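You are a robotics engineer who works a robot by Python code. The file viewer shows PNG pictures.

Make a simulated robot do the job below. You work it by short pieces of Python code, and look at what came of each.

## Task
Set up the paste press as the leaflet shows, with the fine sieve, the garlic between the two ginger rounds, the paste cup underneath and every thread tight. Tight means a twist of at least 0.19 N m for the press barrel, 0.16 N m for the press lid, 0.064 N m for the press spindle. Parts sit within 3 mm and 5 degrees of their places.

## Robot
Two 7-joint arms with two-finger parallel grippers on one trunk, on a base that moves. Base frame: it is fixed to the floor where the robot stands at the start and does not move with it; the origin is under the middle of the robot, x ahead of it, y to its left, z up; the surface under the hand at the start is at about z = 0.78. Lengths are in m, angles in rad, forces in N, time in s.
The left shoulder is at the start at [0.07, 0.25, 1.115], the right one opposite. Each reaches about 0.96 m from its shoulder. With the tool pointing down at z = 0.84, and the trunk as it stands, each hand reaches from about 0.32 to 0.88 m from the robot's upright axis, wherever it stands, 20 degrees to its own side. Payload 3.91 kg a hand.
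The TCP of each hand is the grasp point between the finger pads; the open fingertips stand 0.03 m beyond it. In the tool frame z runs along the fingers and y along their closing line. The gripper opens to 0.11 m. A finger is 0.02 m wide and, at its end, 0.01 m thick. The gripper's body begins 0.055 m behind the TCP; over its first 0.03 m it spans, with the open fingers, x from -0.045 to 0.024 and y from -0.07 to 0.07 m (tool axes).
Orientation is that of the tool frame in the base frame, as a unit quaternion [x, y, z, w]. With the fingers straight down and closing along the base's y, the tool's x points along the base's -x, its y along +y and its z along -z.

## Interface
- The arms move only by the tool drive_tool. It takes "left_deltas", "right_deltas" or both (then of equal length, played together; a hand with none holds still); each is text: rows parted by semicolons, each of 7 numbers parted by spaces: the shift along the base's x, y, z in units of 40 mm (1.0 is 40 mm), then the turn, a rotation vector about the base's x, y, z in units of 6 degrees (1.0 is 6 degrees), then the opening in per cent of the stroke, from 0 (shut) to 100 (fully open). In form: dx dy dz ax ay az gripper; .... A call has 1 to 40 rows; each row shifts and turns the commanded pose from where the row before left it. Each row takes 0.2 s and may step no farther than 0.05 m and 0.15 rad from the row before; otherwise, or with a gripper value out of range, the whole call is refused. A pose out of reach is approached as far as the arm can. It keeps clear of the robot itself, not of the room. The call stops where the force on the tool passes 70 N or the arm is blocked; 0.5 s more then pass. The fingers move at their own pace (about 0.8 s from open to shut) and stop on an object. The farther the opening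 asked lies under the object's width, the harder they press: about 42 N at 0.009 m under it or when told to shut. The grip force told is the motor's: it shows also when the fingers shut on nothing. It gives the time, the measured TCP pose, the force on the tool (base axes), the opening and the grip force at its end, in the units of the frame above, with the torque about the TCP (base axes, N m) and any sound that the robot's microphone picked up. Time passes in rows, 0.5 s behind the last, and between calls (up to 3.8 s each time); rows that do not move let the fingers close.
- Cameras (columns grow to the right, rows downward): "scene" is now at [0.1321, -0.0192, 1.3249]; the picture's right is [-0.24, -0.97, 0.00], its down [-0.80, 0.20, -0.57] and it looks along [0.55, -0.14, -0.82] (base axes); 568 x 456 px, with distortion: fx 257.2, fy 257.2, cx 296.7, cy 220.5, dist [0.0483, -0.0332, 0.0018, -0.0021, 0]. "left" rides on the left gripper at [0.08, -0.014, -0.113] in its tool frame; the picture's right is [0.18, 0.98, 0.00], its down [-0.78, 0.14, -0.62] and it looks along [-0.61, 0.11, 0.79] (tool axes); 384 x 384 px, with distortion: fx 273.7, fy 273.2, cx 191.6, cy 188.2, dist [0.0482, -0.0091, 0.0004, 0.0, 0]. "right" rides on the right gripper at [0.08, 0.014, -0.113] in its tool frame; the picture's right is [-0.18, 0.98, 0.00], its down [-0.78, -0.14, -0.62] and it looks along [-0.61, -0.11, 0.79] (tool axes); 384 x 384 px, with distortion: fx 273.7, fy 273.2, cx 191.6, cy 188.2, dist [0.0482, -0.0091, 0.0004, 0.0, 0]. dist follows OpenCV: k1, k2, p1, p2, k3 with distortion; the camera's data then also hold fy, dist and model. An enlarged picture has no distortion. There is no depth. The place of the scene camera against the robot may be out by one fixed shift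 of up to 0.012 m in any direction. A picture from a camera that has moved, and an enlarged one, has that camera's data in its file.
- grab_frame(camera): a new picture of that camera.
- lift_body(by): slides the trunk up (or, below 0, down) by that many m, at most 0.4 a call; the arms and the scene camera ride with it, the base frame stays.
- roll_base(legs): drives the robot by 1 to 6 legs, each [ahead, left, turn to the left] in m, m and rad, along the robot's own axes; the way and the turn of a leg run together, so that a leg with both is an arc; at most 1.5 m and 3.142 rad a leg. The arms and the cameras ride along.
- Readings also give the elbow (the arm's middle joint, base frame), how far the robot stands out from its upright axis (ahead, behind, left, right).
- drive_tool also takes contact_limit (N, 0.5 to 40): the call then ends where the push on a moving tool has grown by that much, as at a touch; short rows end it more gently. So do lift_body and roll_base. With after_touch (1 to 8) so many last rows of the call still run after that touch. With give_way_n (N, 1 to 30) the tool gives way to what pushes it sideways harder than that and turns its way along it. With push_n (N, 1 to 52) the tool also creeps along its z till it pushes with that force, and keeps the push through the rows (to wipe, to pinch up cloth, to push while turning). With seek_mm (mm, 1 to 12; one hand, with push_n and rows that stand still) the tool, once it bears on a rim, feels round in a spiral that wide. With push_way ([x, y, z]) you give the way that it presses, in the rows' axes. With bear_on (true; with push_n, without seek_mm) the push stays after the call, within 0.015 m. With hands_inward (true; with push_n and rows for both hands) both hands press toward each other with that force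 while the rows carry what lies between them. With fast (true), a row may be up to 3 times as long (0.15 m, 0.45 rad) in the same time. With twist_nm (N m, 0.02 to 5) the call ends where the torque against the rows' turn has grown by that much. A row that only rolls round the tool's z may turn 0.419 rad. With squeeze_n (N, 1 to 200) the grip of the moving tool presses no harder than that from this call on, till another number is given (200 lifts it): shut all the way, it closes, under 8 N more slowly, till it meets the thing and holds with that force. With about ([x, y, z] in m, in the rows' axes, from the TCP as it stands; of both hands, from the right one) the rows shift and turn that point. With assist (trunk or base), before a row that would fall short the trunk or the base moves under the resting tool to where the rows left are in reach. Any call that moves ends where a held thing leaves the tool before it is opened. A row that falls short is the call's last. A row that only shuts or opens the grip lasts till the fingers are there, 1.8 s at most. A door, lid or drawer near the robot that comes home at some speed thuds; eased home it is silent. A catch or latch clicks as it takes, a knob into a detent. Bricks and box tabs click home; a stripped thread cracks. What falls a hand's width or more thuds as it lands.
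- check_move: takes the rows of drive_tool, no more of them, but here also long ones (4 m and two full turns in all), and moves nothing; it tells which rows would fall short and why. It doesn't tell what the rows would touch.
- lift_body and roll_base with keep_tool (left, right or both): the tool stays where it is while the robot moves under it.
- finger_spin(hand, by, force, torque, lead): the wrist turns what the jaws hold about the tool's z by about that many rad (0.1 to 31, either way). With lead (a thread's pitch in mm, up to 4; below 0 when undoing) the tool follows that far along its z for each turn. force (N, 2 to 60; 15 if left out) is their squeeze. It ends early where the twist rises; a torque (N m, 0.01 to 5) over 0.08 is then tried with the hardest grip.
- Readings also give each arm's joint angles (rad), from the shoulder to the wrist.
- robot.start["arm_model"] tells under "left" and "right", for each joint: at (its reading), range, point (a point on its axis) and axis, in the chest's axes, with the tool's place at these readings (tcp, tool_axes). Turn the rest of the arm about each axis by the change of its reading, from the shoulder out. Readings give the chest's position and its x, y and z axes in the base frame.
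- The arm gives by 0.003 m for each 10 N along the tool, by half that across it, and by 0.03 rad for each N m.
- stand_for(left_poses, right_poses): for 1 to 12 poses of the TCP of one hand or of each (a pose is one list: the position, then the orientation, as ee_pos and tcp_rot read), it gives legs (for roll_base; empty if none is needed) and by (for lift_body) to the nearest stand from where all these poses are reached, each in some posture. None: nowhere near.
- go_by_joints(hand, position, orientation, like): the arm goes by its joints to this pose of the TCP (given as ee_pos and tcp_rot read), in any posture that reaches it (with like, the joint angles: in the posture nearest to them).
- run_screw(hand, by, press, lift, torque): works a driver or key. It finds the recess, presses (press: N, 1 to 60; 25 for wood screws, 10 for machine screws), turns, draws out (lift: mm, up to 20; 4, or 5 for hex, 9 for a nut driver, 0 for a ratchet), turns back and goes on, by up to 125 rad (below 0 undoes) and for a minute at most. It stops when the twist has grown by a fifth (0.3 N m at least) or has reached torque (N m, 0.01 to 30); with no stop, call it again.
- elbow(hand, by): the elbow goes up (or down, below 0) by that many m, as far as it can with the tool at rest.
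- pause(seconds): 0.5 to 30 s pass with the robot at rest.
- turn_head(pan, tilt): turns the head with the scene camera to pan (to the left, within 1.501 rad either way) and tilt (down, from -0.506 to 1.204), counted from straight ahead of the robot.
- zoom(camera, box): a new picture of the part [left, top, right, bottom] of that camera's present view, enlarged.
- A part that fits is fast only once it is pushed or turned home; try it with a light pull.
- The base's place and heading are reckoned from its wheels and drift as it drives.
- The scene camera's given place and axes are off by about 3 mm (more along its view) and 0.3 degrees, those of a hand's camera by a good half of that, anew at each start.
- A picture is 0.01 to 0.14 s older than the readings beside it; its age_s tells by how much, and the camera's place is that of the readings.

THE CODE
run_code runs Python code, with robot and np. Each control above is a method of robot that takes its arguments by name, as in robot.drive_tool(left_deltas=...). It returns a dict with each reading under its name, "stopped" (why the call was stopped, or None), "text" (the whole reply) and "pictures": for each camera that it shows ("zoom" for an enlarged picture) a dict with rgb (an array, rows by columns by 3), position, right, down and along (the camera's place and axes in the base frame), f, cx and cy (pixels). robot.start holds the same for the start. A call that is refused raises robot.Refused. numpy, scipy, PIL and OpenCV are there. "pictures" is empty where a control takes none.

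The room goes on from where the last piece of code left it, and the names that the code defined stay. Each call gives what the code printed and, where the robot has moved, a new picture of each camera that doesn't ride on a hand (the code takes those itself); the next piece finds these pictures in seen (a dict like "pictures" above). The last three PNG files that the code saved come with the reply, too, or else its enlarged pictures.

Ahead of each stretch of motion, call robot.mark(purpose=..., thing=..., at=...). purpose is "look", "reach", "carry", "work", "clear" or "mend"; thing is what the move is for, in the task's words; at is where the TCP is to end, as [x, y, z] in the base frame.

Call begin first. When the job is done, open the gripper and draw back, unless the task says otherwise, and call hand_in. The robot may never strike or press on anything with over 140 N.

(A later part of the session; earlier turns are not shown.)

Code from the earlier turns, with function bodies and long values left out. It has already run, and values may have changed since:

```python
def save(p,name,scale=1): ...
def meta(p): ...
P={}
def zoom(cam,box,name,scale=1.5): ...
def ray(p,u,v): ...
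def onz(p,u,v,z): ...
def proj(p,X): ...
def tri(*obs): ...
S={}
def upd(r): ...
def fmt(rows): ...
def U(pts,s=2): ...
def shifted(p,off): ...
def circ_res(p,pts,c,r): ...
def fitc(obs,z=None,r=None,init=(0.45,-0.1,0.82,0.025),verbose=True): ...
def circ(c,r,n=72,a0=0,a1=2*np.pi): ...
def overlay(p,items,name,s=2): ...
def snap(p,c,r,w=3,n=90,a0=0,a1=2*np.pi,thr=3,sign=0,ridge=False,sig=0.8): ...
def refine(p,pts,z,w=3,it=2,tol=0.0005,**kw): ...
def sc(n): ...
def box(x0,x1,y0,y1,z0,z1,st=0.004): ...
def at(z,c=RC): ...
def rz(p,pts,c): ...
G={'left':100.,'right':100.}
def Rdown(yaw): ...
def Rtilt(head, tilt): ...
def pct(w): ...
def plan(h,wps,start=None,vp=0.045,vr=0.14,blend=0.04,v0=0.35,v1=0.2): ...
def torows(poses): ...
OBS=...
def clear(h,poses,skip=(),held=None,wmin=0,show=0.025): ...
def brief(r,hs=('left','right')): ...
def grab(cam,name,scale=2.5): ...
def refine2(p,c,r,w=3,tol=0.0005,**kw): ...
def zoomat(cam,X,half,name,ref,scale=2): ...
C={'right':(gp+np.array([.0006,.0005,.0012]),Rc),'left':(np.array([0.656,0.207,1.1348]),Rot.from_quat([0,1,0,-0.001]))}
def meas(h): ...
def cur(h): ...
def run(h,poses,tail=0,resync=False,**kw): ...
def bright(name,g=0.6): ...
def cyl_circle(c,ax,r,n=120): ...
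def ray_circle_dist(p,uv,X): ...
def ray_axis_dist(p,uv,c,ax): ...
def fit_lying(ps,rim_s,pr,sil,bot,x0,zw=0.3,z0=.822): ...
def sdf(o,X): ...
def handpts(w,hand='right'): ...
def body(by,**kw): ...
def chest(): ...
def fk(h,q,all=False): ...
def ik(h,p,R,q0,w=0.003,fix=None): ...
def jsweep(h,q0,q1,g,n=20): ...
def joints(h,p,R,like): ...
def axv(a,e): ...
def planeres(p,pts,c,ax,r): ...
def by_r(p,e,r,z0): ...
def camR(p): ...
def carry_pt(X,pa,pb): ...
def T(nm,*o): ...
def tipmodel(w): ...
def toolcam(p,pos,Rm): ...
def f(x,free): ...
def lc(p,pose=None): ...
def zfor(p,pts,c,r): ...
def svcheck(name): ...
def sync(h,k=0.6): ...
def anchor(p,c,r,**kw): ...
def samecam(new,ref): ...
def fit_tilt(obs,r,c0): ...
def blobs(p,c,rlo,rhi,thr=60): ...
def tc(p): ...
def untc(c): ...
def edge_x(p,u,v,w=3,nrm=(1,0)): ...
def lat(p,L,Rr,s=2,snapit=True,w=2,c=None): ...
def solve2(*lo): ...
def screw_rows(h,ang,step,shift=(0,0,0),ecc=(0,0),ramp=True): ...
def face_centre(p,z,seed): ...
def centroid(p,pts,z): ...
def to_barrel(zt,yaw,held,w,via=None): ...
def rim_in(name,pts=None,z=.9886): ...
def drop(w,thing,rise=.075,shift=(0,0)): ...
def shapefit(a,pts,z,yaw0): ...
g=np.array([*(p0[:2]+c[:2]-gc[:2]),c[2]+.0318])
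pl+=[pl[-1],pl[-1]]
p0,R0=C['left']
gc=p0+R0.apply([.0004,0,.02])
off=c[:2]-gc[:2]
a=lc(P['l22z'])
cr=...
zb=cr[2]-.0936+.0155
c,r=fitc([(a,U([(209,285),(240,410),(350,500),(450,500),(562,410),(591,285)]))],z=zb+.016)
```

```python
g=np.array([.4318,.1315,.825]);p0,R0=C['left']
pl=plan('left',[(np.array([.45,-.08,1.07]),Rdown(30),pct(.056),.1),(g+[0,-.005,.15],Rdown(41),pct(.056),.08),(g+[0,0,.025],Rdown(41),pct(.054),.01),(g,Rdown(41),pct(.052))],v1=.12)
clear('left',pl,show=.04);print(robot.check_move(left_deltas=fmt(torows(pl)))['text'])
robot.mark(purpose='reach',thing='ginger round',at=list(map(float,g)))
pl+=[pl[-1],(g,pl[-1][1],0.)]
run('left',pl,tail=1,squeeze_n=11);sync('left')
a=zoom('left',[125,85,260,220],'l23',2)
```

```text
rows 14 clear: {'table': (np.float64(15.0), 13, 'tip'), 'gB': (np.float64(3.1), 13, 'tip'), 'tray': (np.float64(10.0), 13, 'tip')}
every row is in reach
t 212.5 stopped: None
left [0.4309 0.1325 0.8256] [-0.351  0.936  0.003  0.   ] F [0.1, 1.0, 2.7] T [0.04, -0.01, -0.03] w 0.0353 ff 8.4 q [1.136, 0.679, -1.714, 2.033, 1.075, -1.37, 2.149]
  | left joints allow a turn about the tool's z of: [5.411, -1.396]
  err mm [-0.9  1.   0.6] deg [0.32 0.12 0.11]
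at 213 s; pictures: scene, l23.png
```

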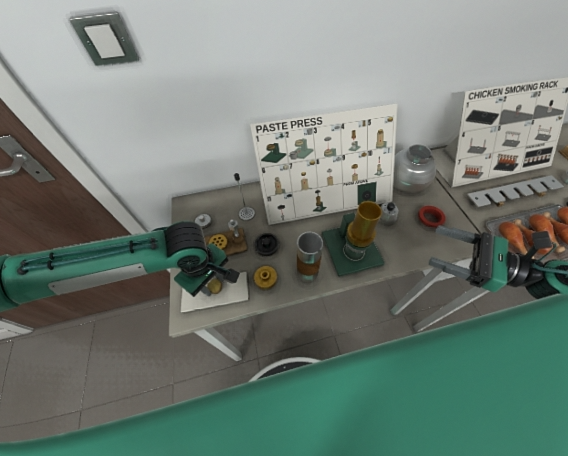

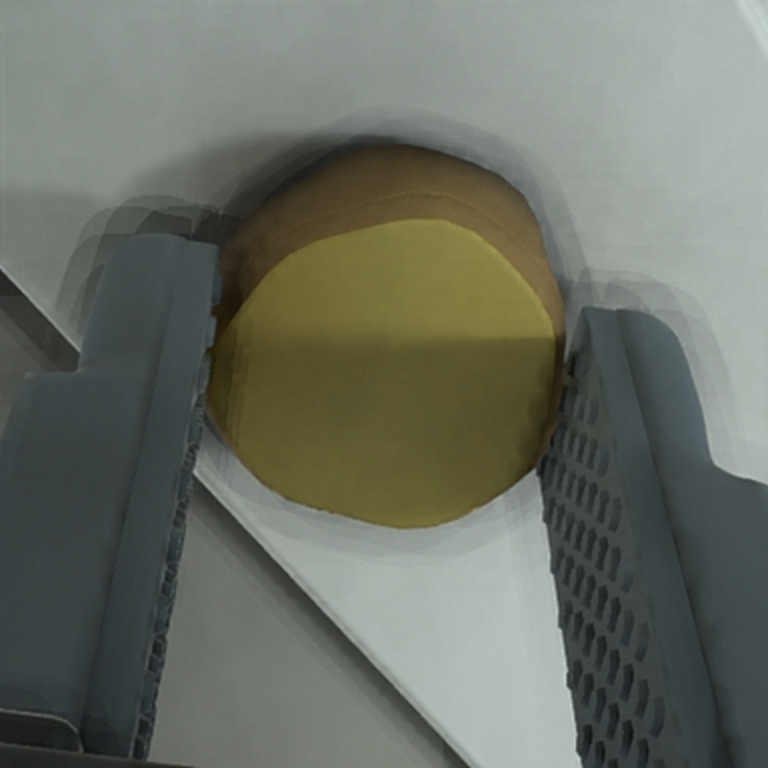

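```python
a=tc(P['l23']);fo2=U([(211,365),(235,315),(288,255),(345,232),(415,219),(447,221),(490,250),(540,305),(556,345),(553,415),(540,462),(495,500),(432,527),(375,525),(305,508),(255,480),(220,420)])
for z in(-.0225,-.024,-.0255): print(centroid(a,fo2,z))
del OBS['gB']
heldG=np.concatenate([circ((0,0,z),.02,24) for z in(.022,.041)])
pl=to_barrel(1.041,15,heldG,.036)
robot.mark(purpose='carry',thing='ginger round',at=[.4415,-.267,1.02])
run('left',pl);sync('left')
zoom('left',[115,55,265,205],'l24',2);zoom('scene',[340,170,405,230],'s19',2)
```

```text
(array([ 0.0010951 , -0.00014384, -0.0225    ]), np.float64(17.27552746214768))
(array([ 0.00022162, -0.00031923, -0.024     ]), np.float64(17.466769597485307))
(array([-0.00065187, -0.00049462, -0.0255    ]), np.float64(17.65801154731324))
rows 16 clear: {'table': (np.float64(11.8), 0, 'held'), 'tray': (np.float64(6.8), 0, 'held'), 'barrel': (np.float64(11.0), 15, 'held')}
every row is in reach
t 216.2 stopped: None
left [ 0.4426 -0.267   1.0415] [-0.131  0.991  0.003 -0.001] F [0.5, 0.2, -0.9] T [0.02, 0.02, 0.01] w 0.0353 ff 7.9 q [1.52, -0.321, -1.527, 1.311, 1.51, -1.62, 1.894]
  | left joints allow a turn about the tool's z of: [4.887, -1.047]
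  err mm [0.6 0.  0.5] deg [0.33 0.16 0.06]
at 216 s; pictures: scene, l24.png, s19.png
```

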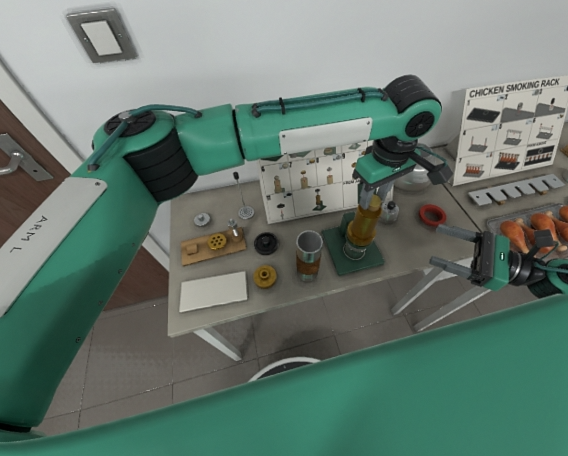

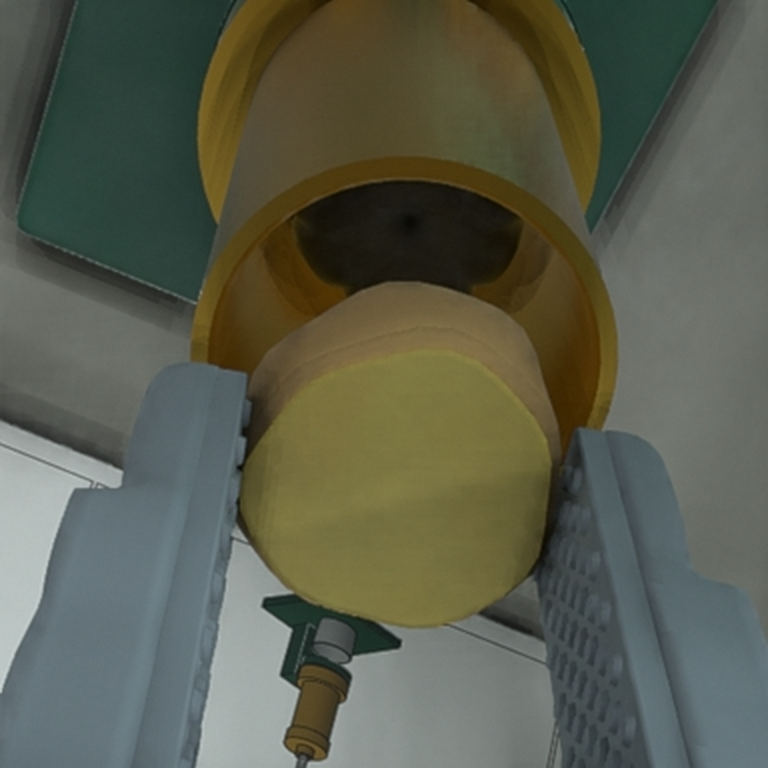

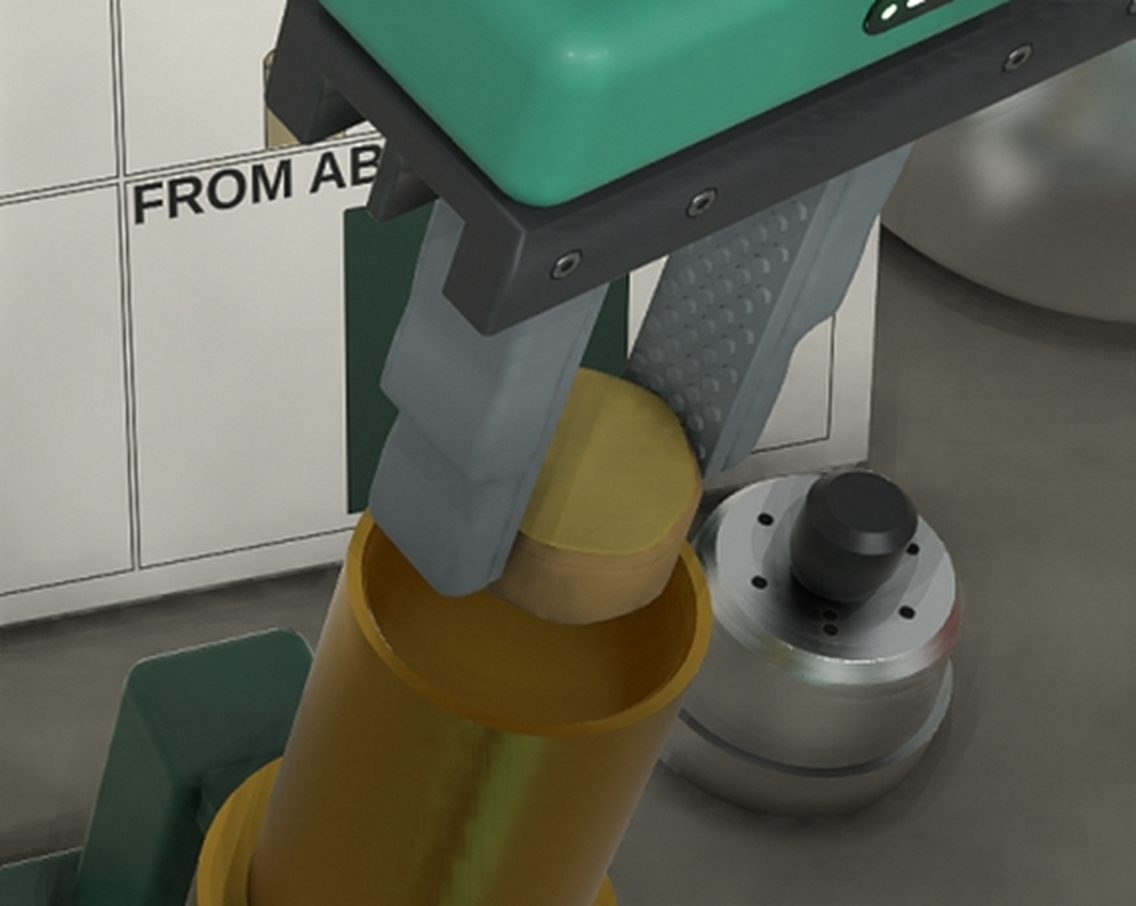

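```python
c=rim_in('l24',[(191,355),(203,285),(252,210),(330,167),(410,156),(490,174),(560,224),(603,286),(618,355),(605,422)])
p0,R0=C['left'];gc=p0+R0.apply([.0003,.0002,.03]);g=np.array([*(p0[:2]+c[:2]-gc[:2]),c[2]+.0312]);print(g-p0)
pl=plan('left',[(g+[0,0,.012],None,None,.004),(g,None,None)],vp=.01);pl+=[pl[-1],pl[-1]]
run('left',pl)
zoom('right',[130,0,230,70],'r24',2);zoom('left',[115,75,265,225],'l25',2)
```

```text
c [ 0.4397 -0.2674  0.99  ] r 0.027 rms mm 0.2
c [ 0.4403 -0.2671  0.9886] r 0.0272 rms mm 0.2
[-0.00229129 -0.0005419  -0.02010624]
t 217.4 stopped: None
left [ 0.4395 -0.268   1.0212] [-0.131  0.991  0.003 -0.001] F [-0.4, -0.2, -0.6] T [-0.01, 0.0, 0.01] w 0.0353 ff 8.5 q [1.491, -0.323, -1.552, 1.316, 1.485, -1.597, 1.901]
  | left joints allow a turn about the tool's z of: [4.887, -1.047]
  err mm [-0.6 -0.5  0. ] deg [0.33 0.16 0.06]
at 217 s; pictures: scene, r24.png, l25.png
```

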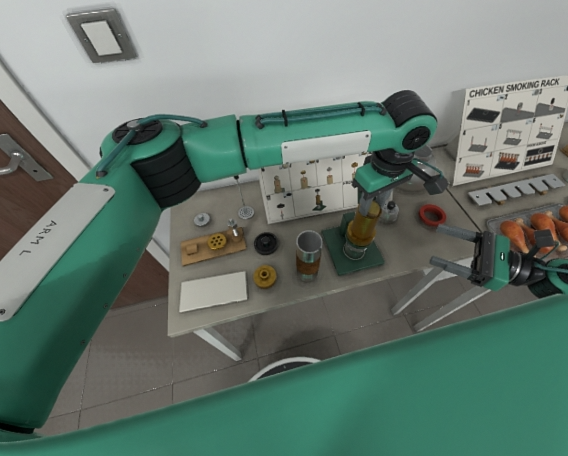

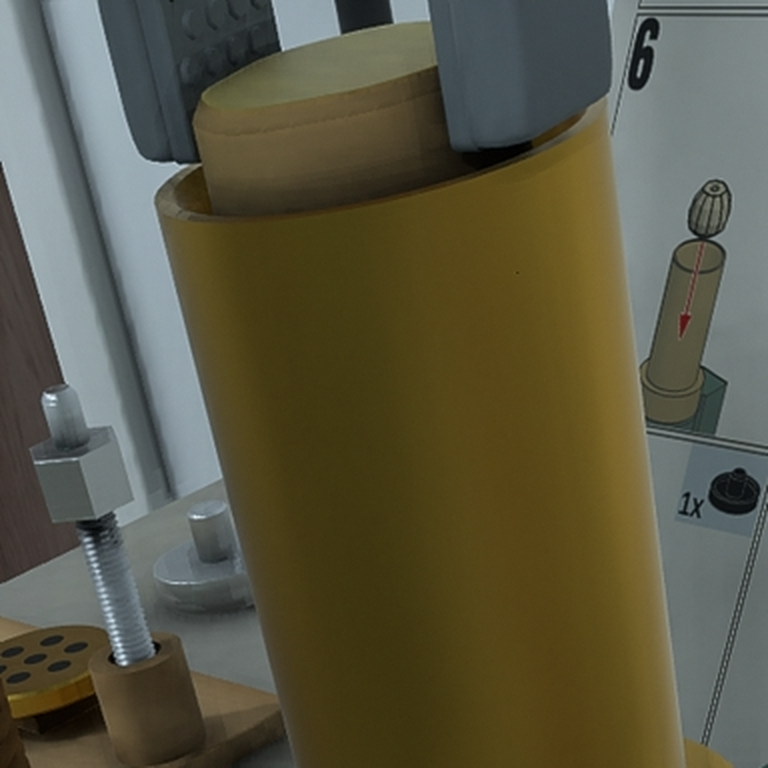

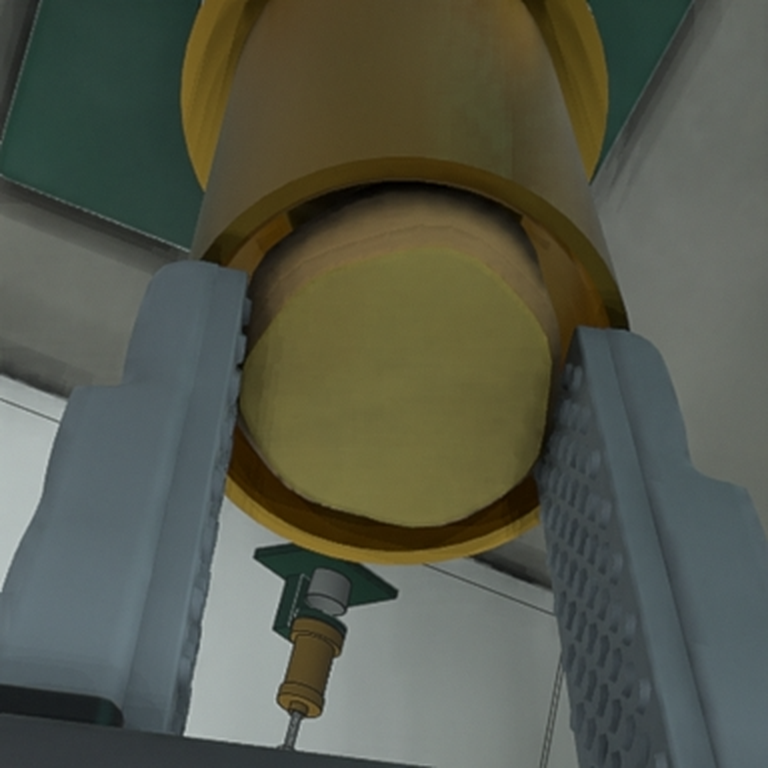

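```python
c=rim_in('l25',[(198,260),(250,205),(330,166),(410,156),(490,173),(570,229),(615,288),(628,326),(226,497),(300,545),(390,564),(470,555),(538,525)])
p0,R0=C['left'];gc=p0+R0.apply([-.0003,.0003,.03]);off=c[:2]-gc[:2];print('off mm',1000*off)
if np.linalg.norm(off)<.0014:
    drop(.056,'ginger round',shift=(.027,.014))
    grab('left','l26');zoomat('left',at(.97),45,'l26z',lc(P['l26']));bright('l26z.png',.7)
```

```text
c [ 0.4415 -0.2667  0.9902] r 0.027 rms mm 0.15
c [ 0.4423 -0.2663  0.9886] r 0.0273 rms mm 0.15
off mm [1.21577955 0.42811196]
t 219.3 stopped: None
left [ 0.4664 -0.2536  1.0965] [-0.132  0.991  0.004 -0.002] F [0.1, 0.3, -0.5] T [-0.02, -0.04, 0.01] w 0.0562 ff 0.1 q [1.583, -0.293, -1.442, 1.286, 1.546, -1.698, 1.843]
  | left joints allow a turn about the tool's z of: [4.712, -1.047]
  err mm [-0.7 -0.1  0.3] deg [0.42 0.29 0.17]
at 219 s; pictures: scene, l26.png, l26z.png
```

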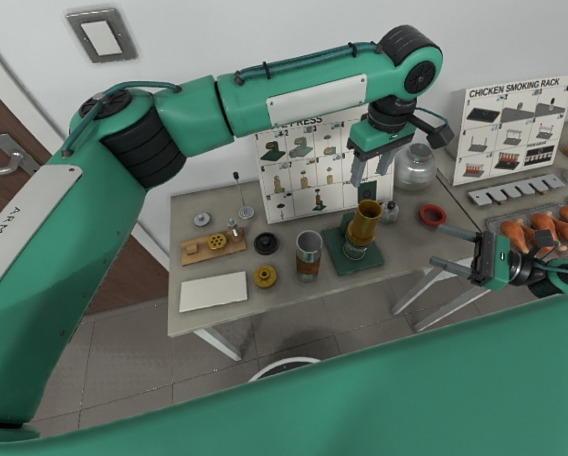

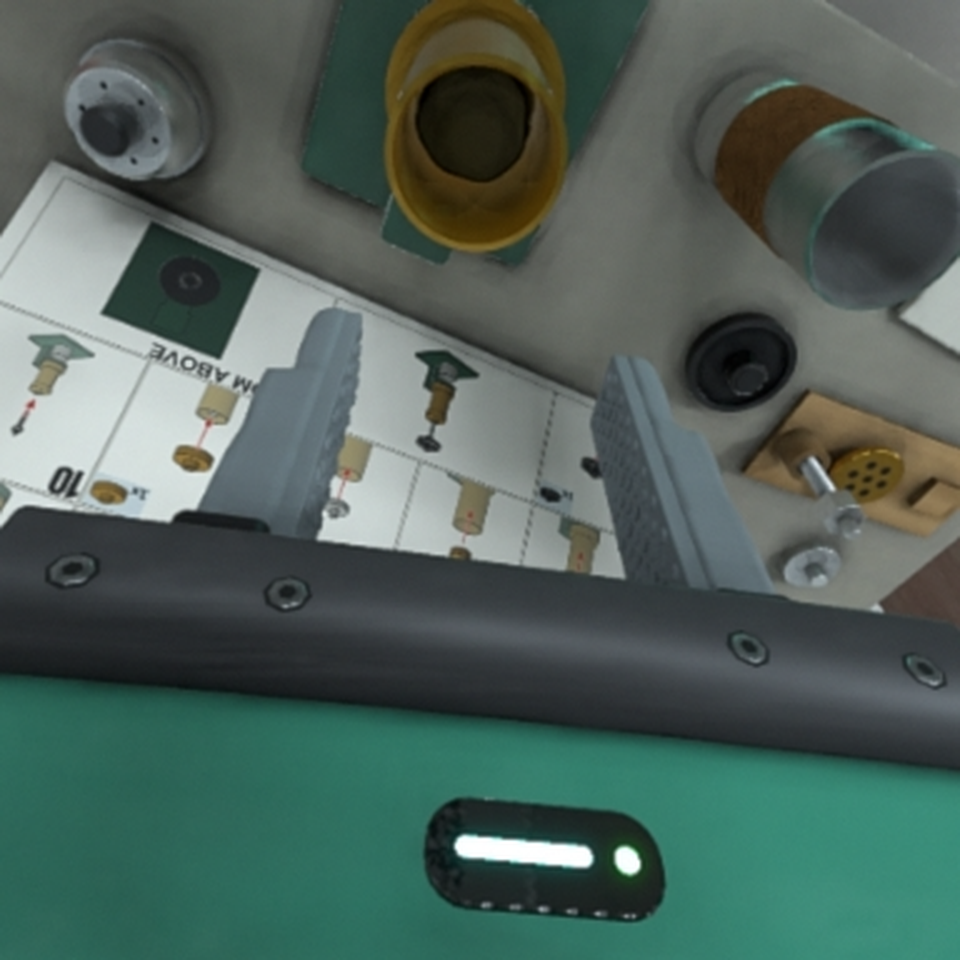

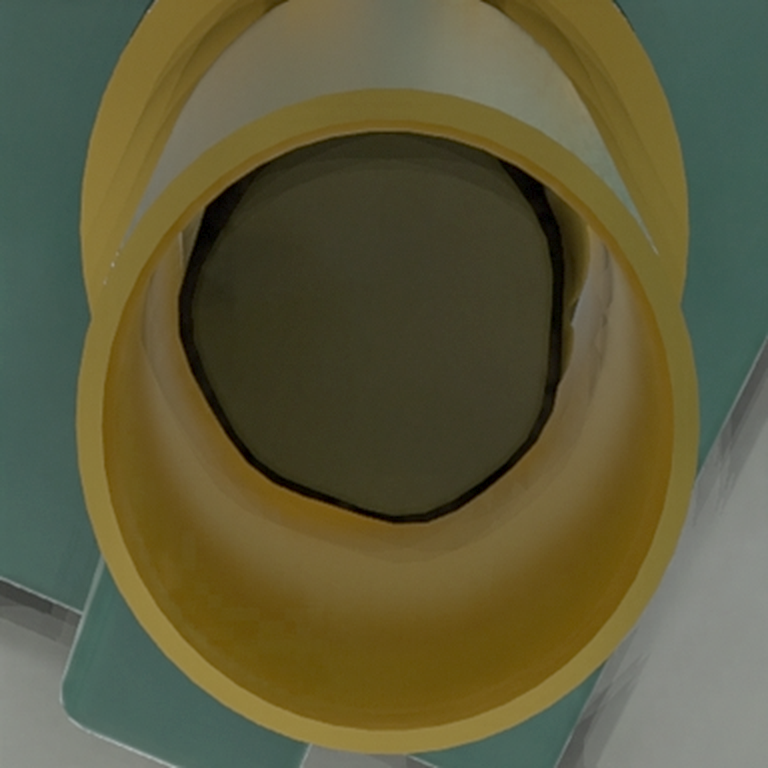

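```python
a=lc(P['l26z'])
cr,_=fitc([(a,U([(76,425),(100,295),(180,172),(280,108),(390,88),(500,113),(600,186),(672,300),(698,445),(665,580),(595,680),(480,741),(385,754),(280,733),(165,652),(97,540)]))],r=.027,init=(0,0,.989,.027))
pts=U([(192,320),(200,270),(225,220),(250,178),(505,168),(540,215),(553,270),(548,380),(535,425),(490,473),(430,514),(385,513),(330,497),(270,468),(228,418)])
for dz in(.028,.030,.032): x=shapefit(a,pts,cr[2]-dz,13)
zoom('scene',[350,192,390,226],'s20',1.5);bright('s20.png',.7)
```

```text
c [ 0.4418 -0.2668  0.9917] r 0.027 rms mm 0.21
offset mm [-4.1 -2.7] yaw 17.874344904794953 rms 0.2890676104462629 0.3359501961888285
offset mm [-3.7 -2.6] yaw 17.264347710328025 rms 0.2669002454276695 0.22063429245241117
offset mm [-3.2 -2.4] yaw 15.904729821851959 rms 0.2436674065075205 0.11971658357138519
at 219 s; pictures: s20.png
```

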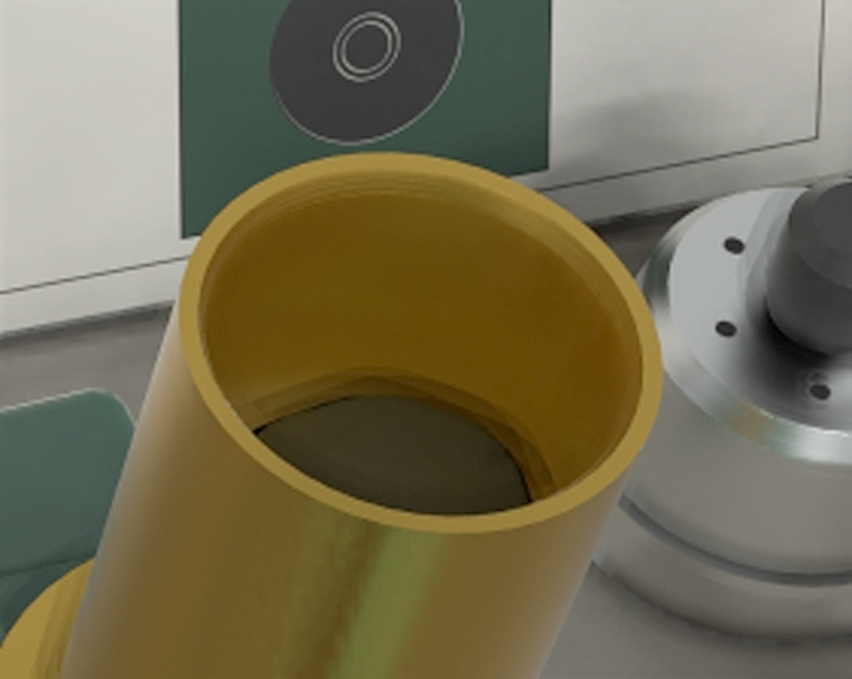

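```python
st=np.array([.4412-.002,-.267-.001,0]);p0,R0=C['left']
robot.mark(purpose='mend',thing='ginger round',at=[float(st[0]),float(st[1]),.9885])
pl=[(p0,R0,G['left'])]+plan('left',[(st+[0,0,1.06],Rdown(20),0.,.02),(st+[0,0,1.026],Rdown(20),0.)],start=(p0,R0,0.),vp=.02)[1:]
run('left',pl,squeeze_n=40);sync('left')
print(S['left_gripper_width'])
if S['left_gripper_width']<.004:
    p0,R0=C['left']
    pl=plan('left',[(st+[0,0,.996],None,0.)],vp=.012)+[(st+[0,0,z],R0,0.) for z in np.arange(.9945,.982,-.001)]
    run('left',pl,contact_limit=2)
```

```text
t 220.8 stopped: None
left [ 0.4391 -0.2674  1.026 ] [-0.176  0.984  0.001 -0.002] F [0.2, 0.3, 0.1] T [0.0, 0.01, 0.03] w 0.0001 ff 29.4 q [1.485, -0.321, -1.536, 1.318, 1.478, -1.609, 1.99]
  | left joints allow a turn about the tool's z of: [4.887, -1.047]
  err mm [-0.1  0.6  0. ] deg [0.07 0.25 0.28]
0.0001
t 224.6 stopped: stopped in row 15 (left hand): the force on the tool changed by as much as was asked; the commanded pose now lies on the row's line, as far along as the tool got
left [ 0.4413 -0.2693  0.9877] [-0.176  0.984  0.001 -0.003] F [0.2, 0.8, 0.7] T [0.0, -0.01, 0.01] w 0.0001 ff 29.4 q [1.428, -0.323, -1.581, 1.302, 1.433, -1.567, 1.979]
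  | left joints allow a turn about the tool's z of: [4.887, -1.047]
  | stopped in row 15 (left hand): the force on the tool changed by as much as was asked; the commanded pose now lies on the row's line, as far along as the tool got
  err mm [ 2.1 -1.3  5.2] deg [0.05 0.36 0.28]
at 225 s; pictures: scene
```

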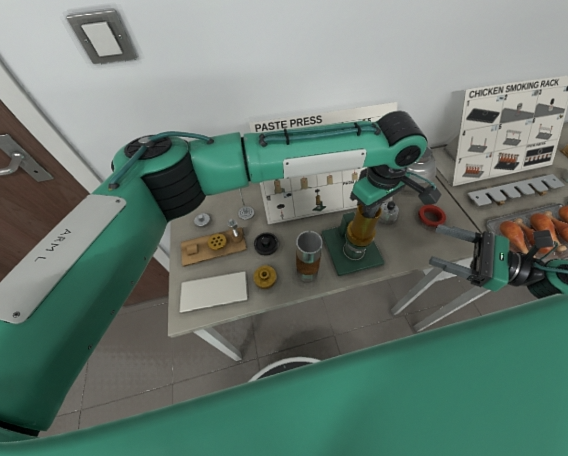

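```python
p0,R0=C['left'];d2=np.array([np.cos(np.radians(28)),np.sin(np.radians(28)),0])
pl=[(p0,R0,0.)]*3+[(p0+d2*d,R0,0.) for d in(.001,.002,.003,.0032,.0032)]
run('left',pl,push_n=2.5,resync=True)
p0,R0=C['left'];top=np.array([.468,-.25,1.097])
pl=[(p0,R0,0.),(p0+[0,0,.004],R0,0.)];pl+=plan('left',[(p0+[0,0,.06],None,0.,.02),(top,Rdown(20),pct(.035))],start=pl[-1],vp=.03)[1:]
robot.mark(purpose='clear',thing='ginger round',at=list(map(float,top)))
run('left',pl);sync('left')
grab('left','l27');zoomat('left',at(.97),45,'l27z',lc(P['l27']));bright('l27z.png',.7)
```

```text
t 226.1 stopped: None
left [ 0.4414 -0.2676  0.9863] [-0.175  0.985  0.    -0.003] F [-0.8, -1.4, 2.3] T [-0.04, 0.07, -0.01] w 0.0001 ff 29.2 q [1.426, -0.319, -1.58, 1.302, 1.433, -1.567, 1.974]
  | left joints allow a turn about the tool's z of: [4.887, -1.047]
  err mm [-2.7  0.2 -1.4] deg [-0.11 -0.02 -0.13]
t 228.0 stopped: None
left [ 0.4689 -0.2502  1.0978] [-0.174  0.985  0.002  0.001] F [-0.7, -0.2, 0.6] T [-0.01, -0.02, -0.01] w 0.0351 ff 0.0 q [1.564, -0.283, -1.431, 1.297, 1.524, -1.707, 1.925]
  | left joints allow a turn about the tool's z of: [4.887, -1.047]
  err mm [ 0.9 -0.2  0.8] deg [ 0.25 -0.07  0.04]
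at 228 s; pictures: scene, l27.png, l27z.png
```

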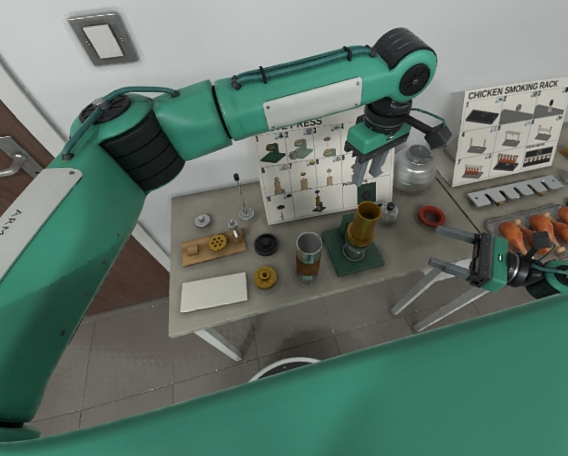

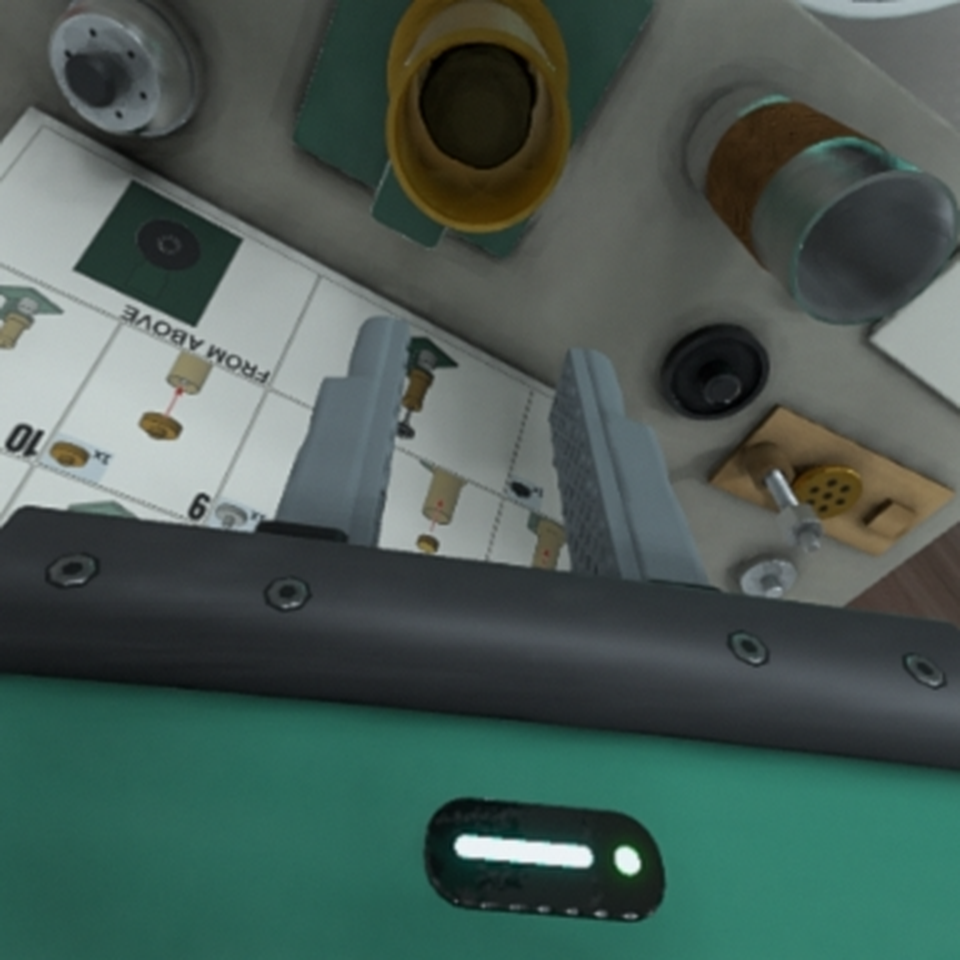

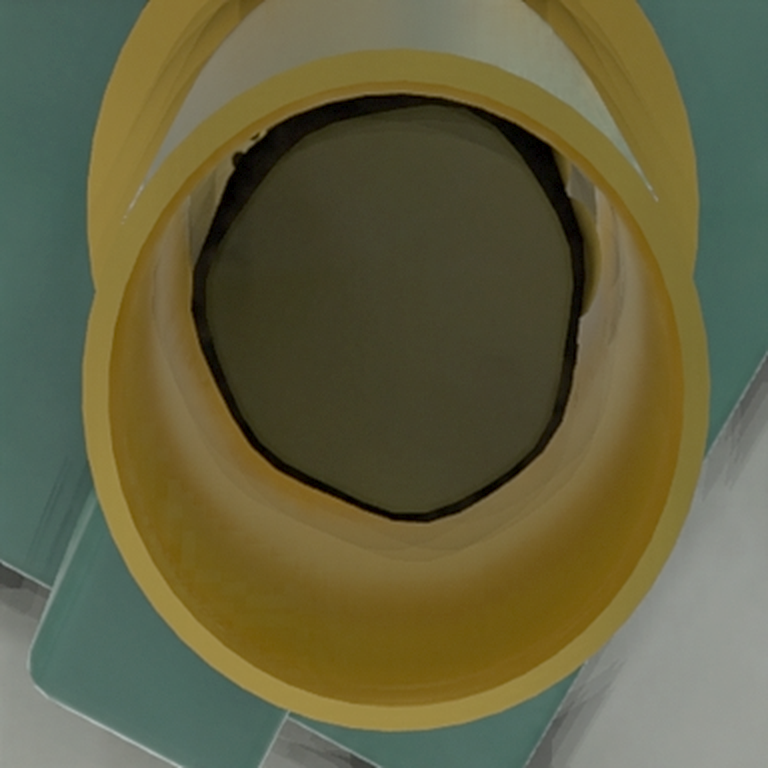

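```python
a=lc(P['l27z'])
cr,_=fitc([(a,U([(82,390),(108,255),(190,130),(290,68),(400,49),(510,74),(612,148),(684,265),(710,410),(677,548),(605,652),(490,717),(395,731),(290,708),(172,625),(103,510)]))],r=.027,init=(0,0,.989,.027))
pts=U([(207,295),(220,245),(255,188),(290,148),(345,122),(420,105),(455,107),(495,128),(545,188),(568,238),(573,285),(558,390),(540,440),(490,482),(425,513),(385,510),(330,488),(270,450),(232,390)])
for dz in(.030,.0315,.033): x=shapefit(a,pts,cr[2]-dz,13)
c,r=fitc([(a,U([(580,203),(595,235),(600,270),(596,300),(584,317)]))],z=cr[2]-.0936+.0315,r=.008);print('lobe',1000*(c-cr))
a0=lc(P['l22z']);
```

```text
c [ 0.4399 -0.2675  0.9904] r 0.027 rms mm 0.19
offset mm [-2.  -1.2] yaw 10.197124506205853 rms 0.2798393656899151 0.35806505338079203
offset mm [-1.8 -1.1] yaw 10.762430458460472 rms 0.27607741959942 0.2600620020245465
offset mm [-1.6 -0.9] yaw 10.481837838411053 rms 0.2757780128369174 0.1584084561110454
c [ 0.4317 -0.256   0.9283] r 0.008 rms mm 0.13
lobe [ -8.18646095  11.45494717 -62.1       ]
at 228 s; pictures: none, as the robot has not moved
```

```python
pk=np.array([.6612,.157,.806]);p0,R0=C['left']
pl=plan('left',[(np.array([.55,.02,1.07]),Rdown(18),pct(.035),.1),(pk+[-.005,-.003,.15],Rdown(15),pct(.035),.08),(pk+[0,0,.052],Rdown(15),pct(.035))])
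clear('left',pl,show=.06);print(robot.check_move(left_deltas=fmt(torows(pl)))['text'])
robot.mark(purpose='reach',thing='piston',at=[.6612,.157,.825])
run('left',pl);sync('left')
grab('left','l28');a=lc(zoomat('left',pk-[0,0,.012],55,'l28p',lc(P['l28'])))
```

```text
rows 15 clear: {'table': (np.float64(48.0), 14, 'tip'), 'plunger': (np.float64(56.2), 9, 'tip'), 'piston': (np.float64(21.0), 14, 'tip')}
every row is in reach
t 231.4 stopped: None
left [0.6623 0.1578 0.8578] [-0.132  0.991  0.002  0.001] F [0.0, 0.9, -0.6] T [0.03, 0.02, -0.02] w 0.0351 ff 0.1 q [1.243, 0.499, -1.534, 1.36, 1.307, -1.393, 1.143]
  | left joints allow a turn about the tool's z of: [4.014, -1.92]
  err mm [ 1.1  0.8 -0.2] deg [ 0.24 -0.08  0.17]
at 231 s; pictures: scene, l28.png, l28p.png
```

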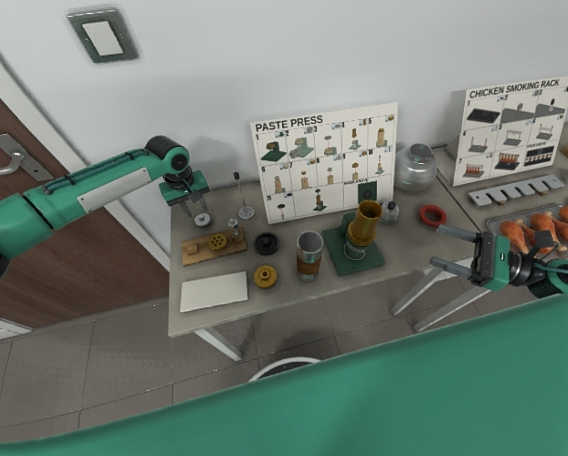

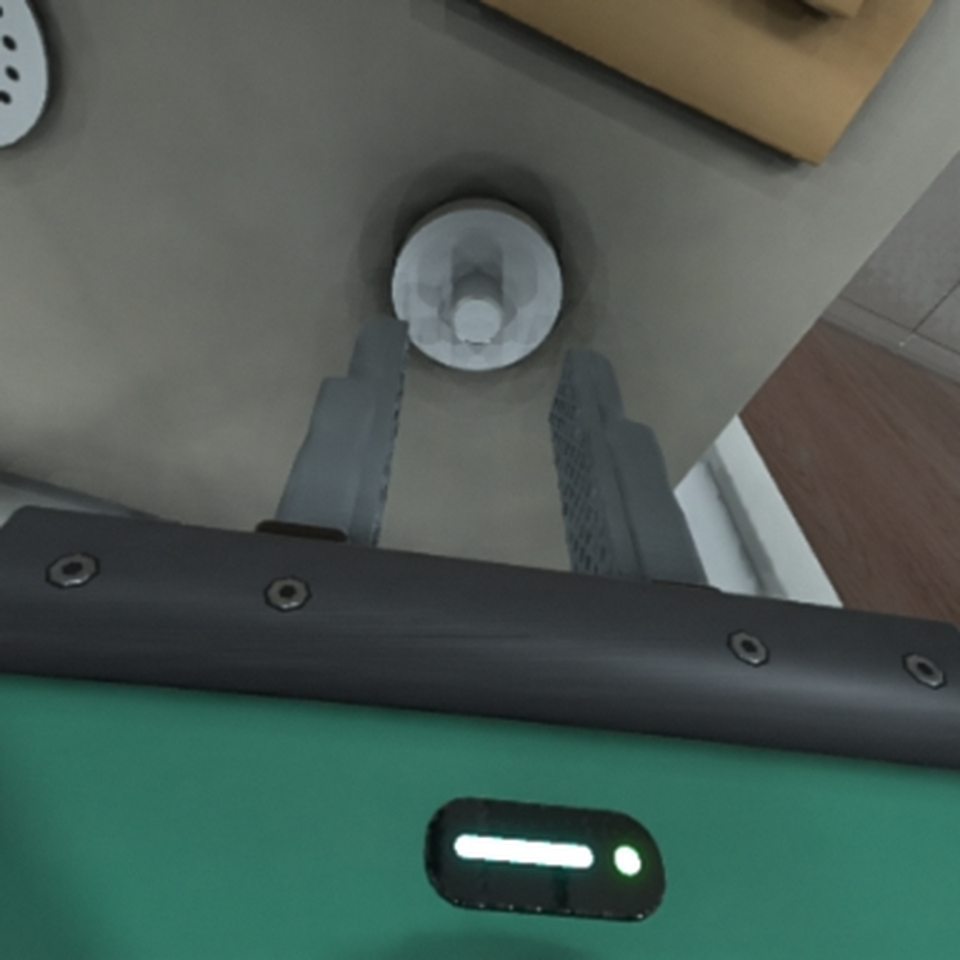

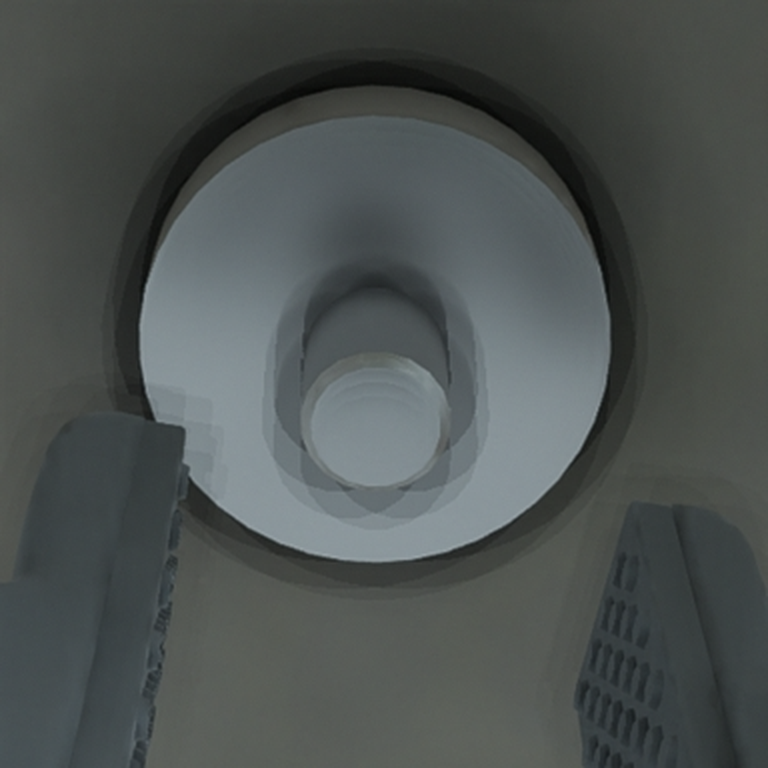

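```python
a=lc(P['l28p'])
c,rr,e=refine2(a,fitc([(a,U([(139,330),(180,200),(270,135),(375,116),(490,140),(580,230),(611,340),(570,462),(470,540),(370,562),(260,535)]))],z=.791)[0],.0232,w=2,sign=-1,thr=1.5)
cp=by_r(a,e,.0233,.791)
print('bottom',zfor(a,U([(230,138),(300,98),(375,85),(460,102),(530,145)]),cp,.0233))
print('knob top',rz(a,U([(311,428),(330,385),(376,368),(422,385),(441,428),(420,470),(376,487),(330,470)]),cp),'knob foot',fitc([(a,U([(312,325),(340,296),(376,286),(415,298),(440,328)]))],z=cp[2]))
g=np.array([cp[0],cp[1],cp[2]+.034])
pl=plan('left',[(g+[0,0,.014],None,pct(.028),.008),(g,None,pct(.024))],vp=.016)
pl+=[pl[-1],(g,pl[-1][1],0.)]
run('left',pl,tail=1,squeeze_n=18);sync('left')
a=zoom('left',[125,75,260,210],'l29',2)
```

```text
c [0.6598 0.155  0.791 ] r 0.0234 rms mm 0.18
86 pts c [0.6599 0.1552 0.791 ] r 0.0233 rms 0.06
c [0.6598 0.1552 0.7913] r 0.0233 rms mm 0.06
bottom (np.float64(0.7824), np.float64(0.08))
c [0.6596 0.1552 0.7913] r 0.0069 rms mm 0.02
knob top (array([0.9709, 0.0787]), np.float64(0.0)) knob foot (array([0.65959811, 0.15516636, 0.7912505 ]), np.float64(0.006879136606836792))
t 233.8 stopped: None
left [0.6595 0.1565 0.8261] [-0.132  0.991  0.003  0.003] F [0.4, -0.1, -0.2] T [-0.02, -0.03, 0.03] w 0.0132 ff 17.8 q [1.197, 0.482, -1.545, 1.325, 1.272, -1.351, 1.138]
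  | left joints allow a turn about the tool's z of: [4.014, -1.92]
  err mm [-0.3  1.3  0.8] deg [ 0.39 -0.3   0.17]
at 234 s; pictures: scene, l29.png
```

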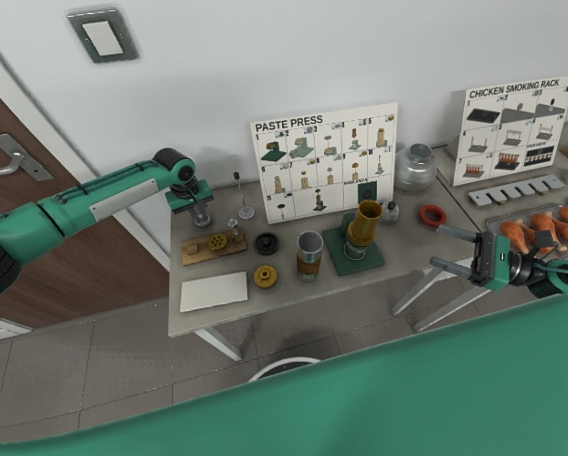

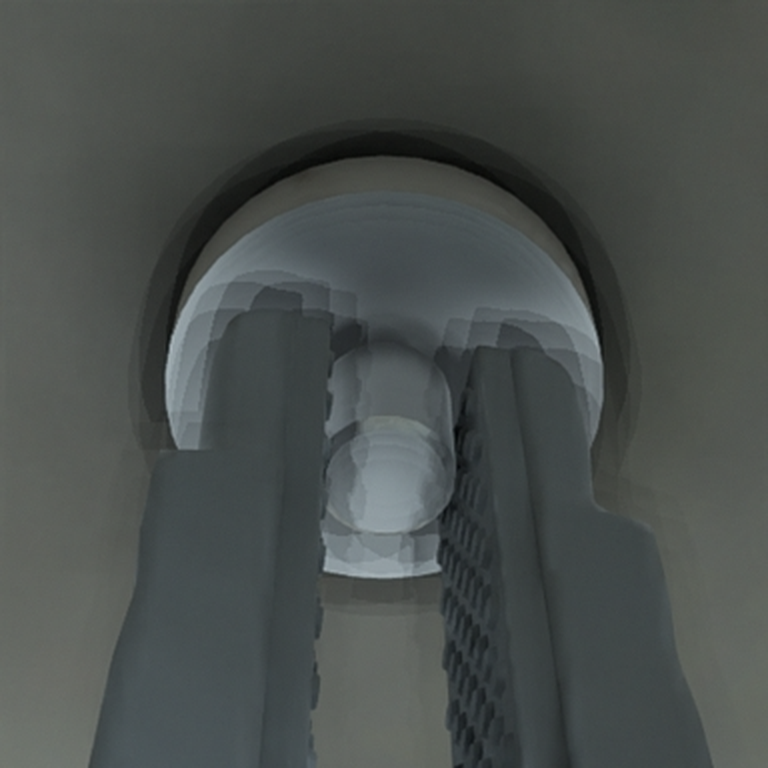

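```python
a=tc(P['l29'])
c,rr,e=refine2(a,fitc([(a,U([(166,385),(200,280),(280,213),(385,191),(490,212),(570,285),(604,390),(380,578),(178,448)]))],z=-.034)[0],.0233,w=2,sign=-1,thr=1.2)
pt=untc(by_r(a,e,.0233,-.034));print(pt)
del OBS['piston']
heldP=np.concatenate([circ((0,0,z),.0235,24) for z in(.034,.044)])
p0,R0=C['left'];R1=Rdown(15);tp=at(.9886+.006+.009)-R1.apply(pt)
pl=plan('left',[(p0+[-.015,0,.19],R0,None,.1),(np.array([.50,-.09,1.09]),R1,None,.08),(tp+[0,.003,.03],R1,None,.025),(tp,R1,None)],vp=.044,v1=.12)
clear('left',pl,held=heldP,wmin=.014,show=.06);print(robot.check_move(left_deltas=fmt(torows(pl)))['text'])
robot.mark(purpose='carry',thing='piston',at=[.4415,-.267,1.001])
run('left',pl,tail=1);sync('left')
zoom('left',[115,65,265,215],'l30',2);zoom('scene',[345,182,395,225],'s21',2);zoom('right',[135,0,225,60],'r25',2.5)
```

```text
c [-0.0005 -0.     -0.034 ] r 0.0232 rms mm 0.1
66 pts c [-0.0005  0.     -0.034 ] r 0.0232 rms 0.11
c [-0.0009 -0.     -0.0347] r 0.0233 rms mm 0.11
[-8.81487403e-04  2.99768212e-05  3.46780665e-02]
rows 18 clear: {'table': (np.float64(9.2), 0, 'held'), 'spindle': (np.float64(48.8), 0, 'cam'), 'coarse': (np.float64(54.0), 0, 'held'), 'board': (np.float64(35.7), 0, 'held'), 'barrel': (np.float64(5.3), 17, 'held')}
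every row is in reach
t 237.8 stopped: None
left [ 0.4403 -0.2688  1.0364] [-0.132  0.991  0.003  0.003] F [-0.3, 0.4, -1.5] T [0.0, 0.0, 0.05] w 0.0132 ff 17.4 q [1.485, -0.328, -1.501, 1.318, 1.461, -1.649, 1.902]
  | left joints allow a turn about the tool's z of: [4.887, -1.047]
  err mm [-0.4 -1.5 -1.9] deg [ 0.39 -0.3   0.17]
at 238 s; pictures: scene, l30.png, s21.png, r25.png
```

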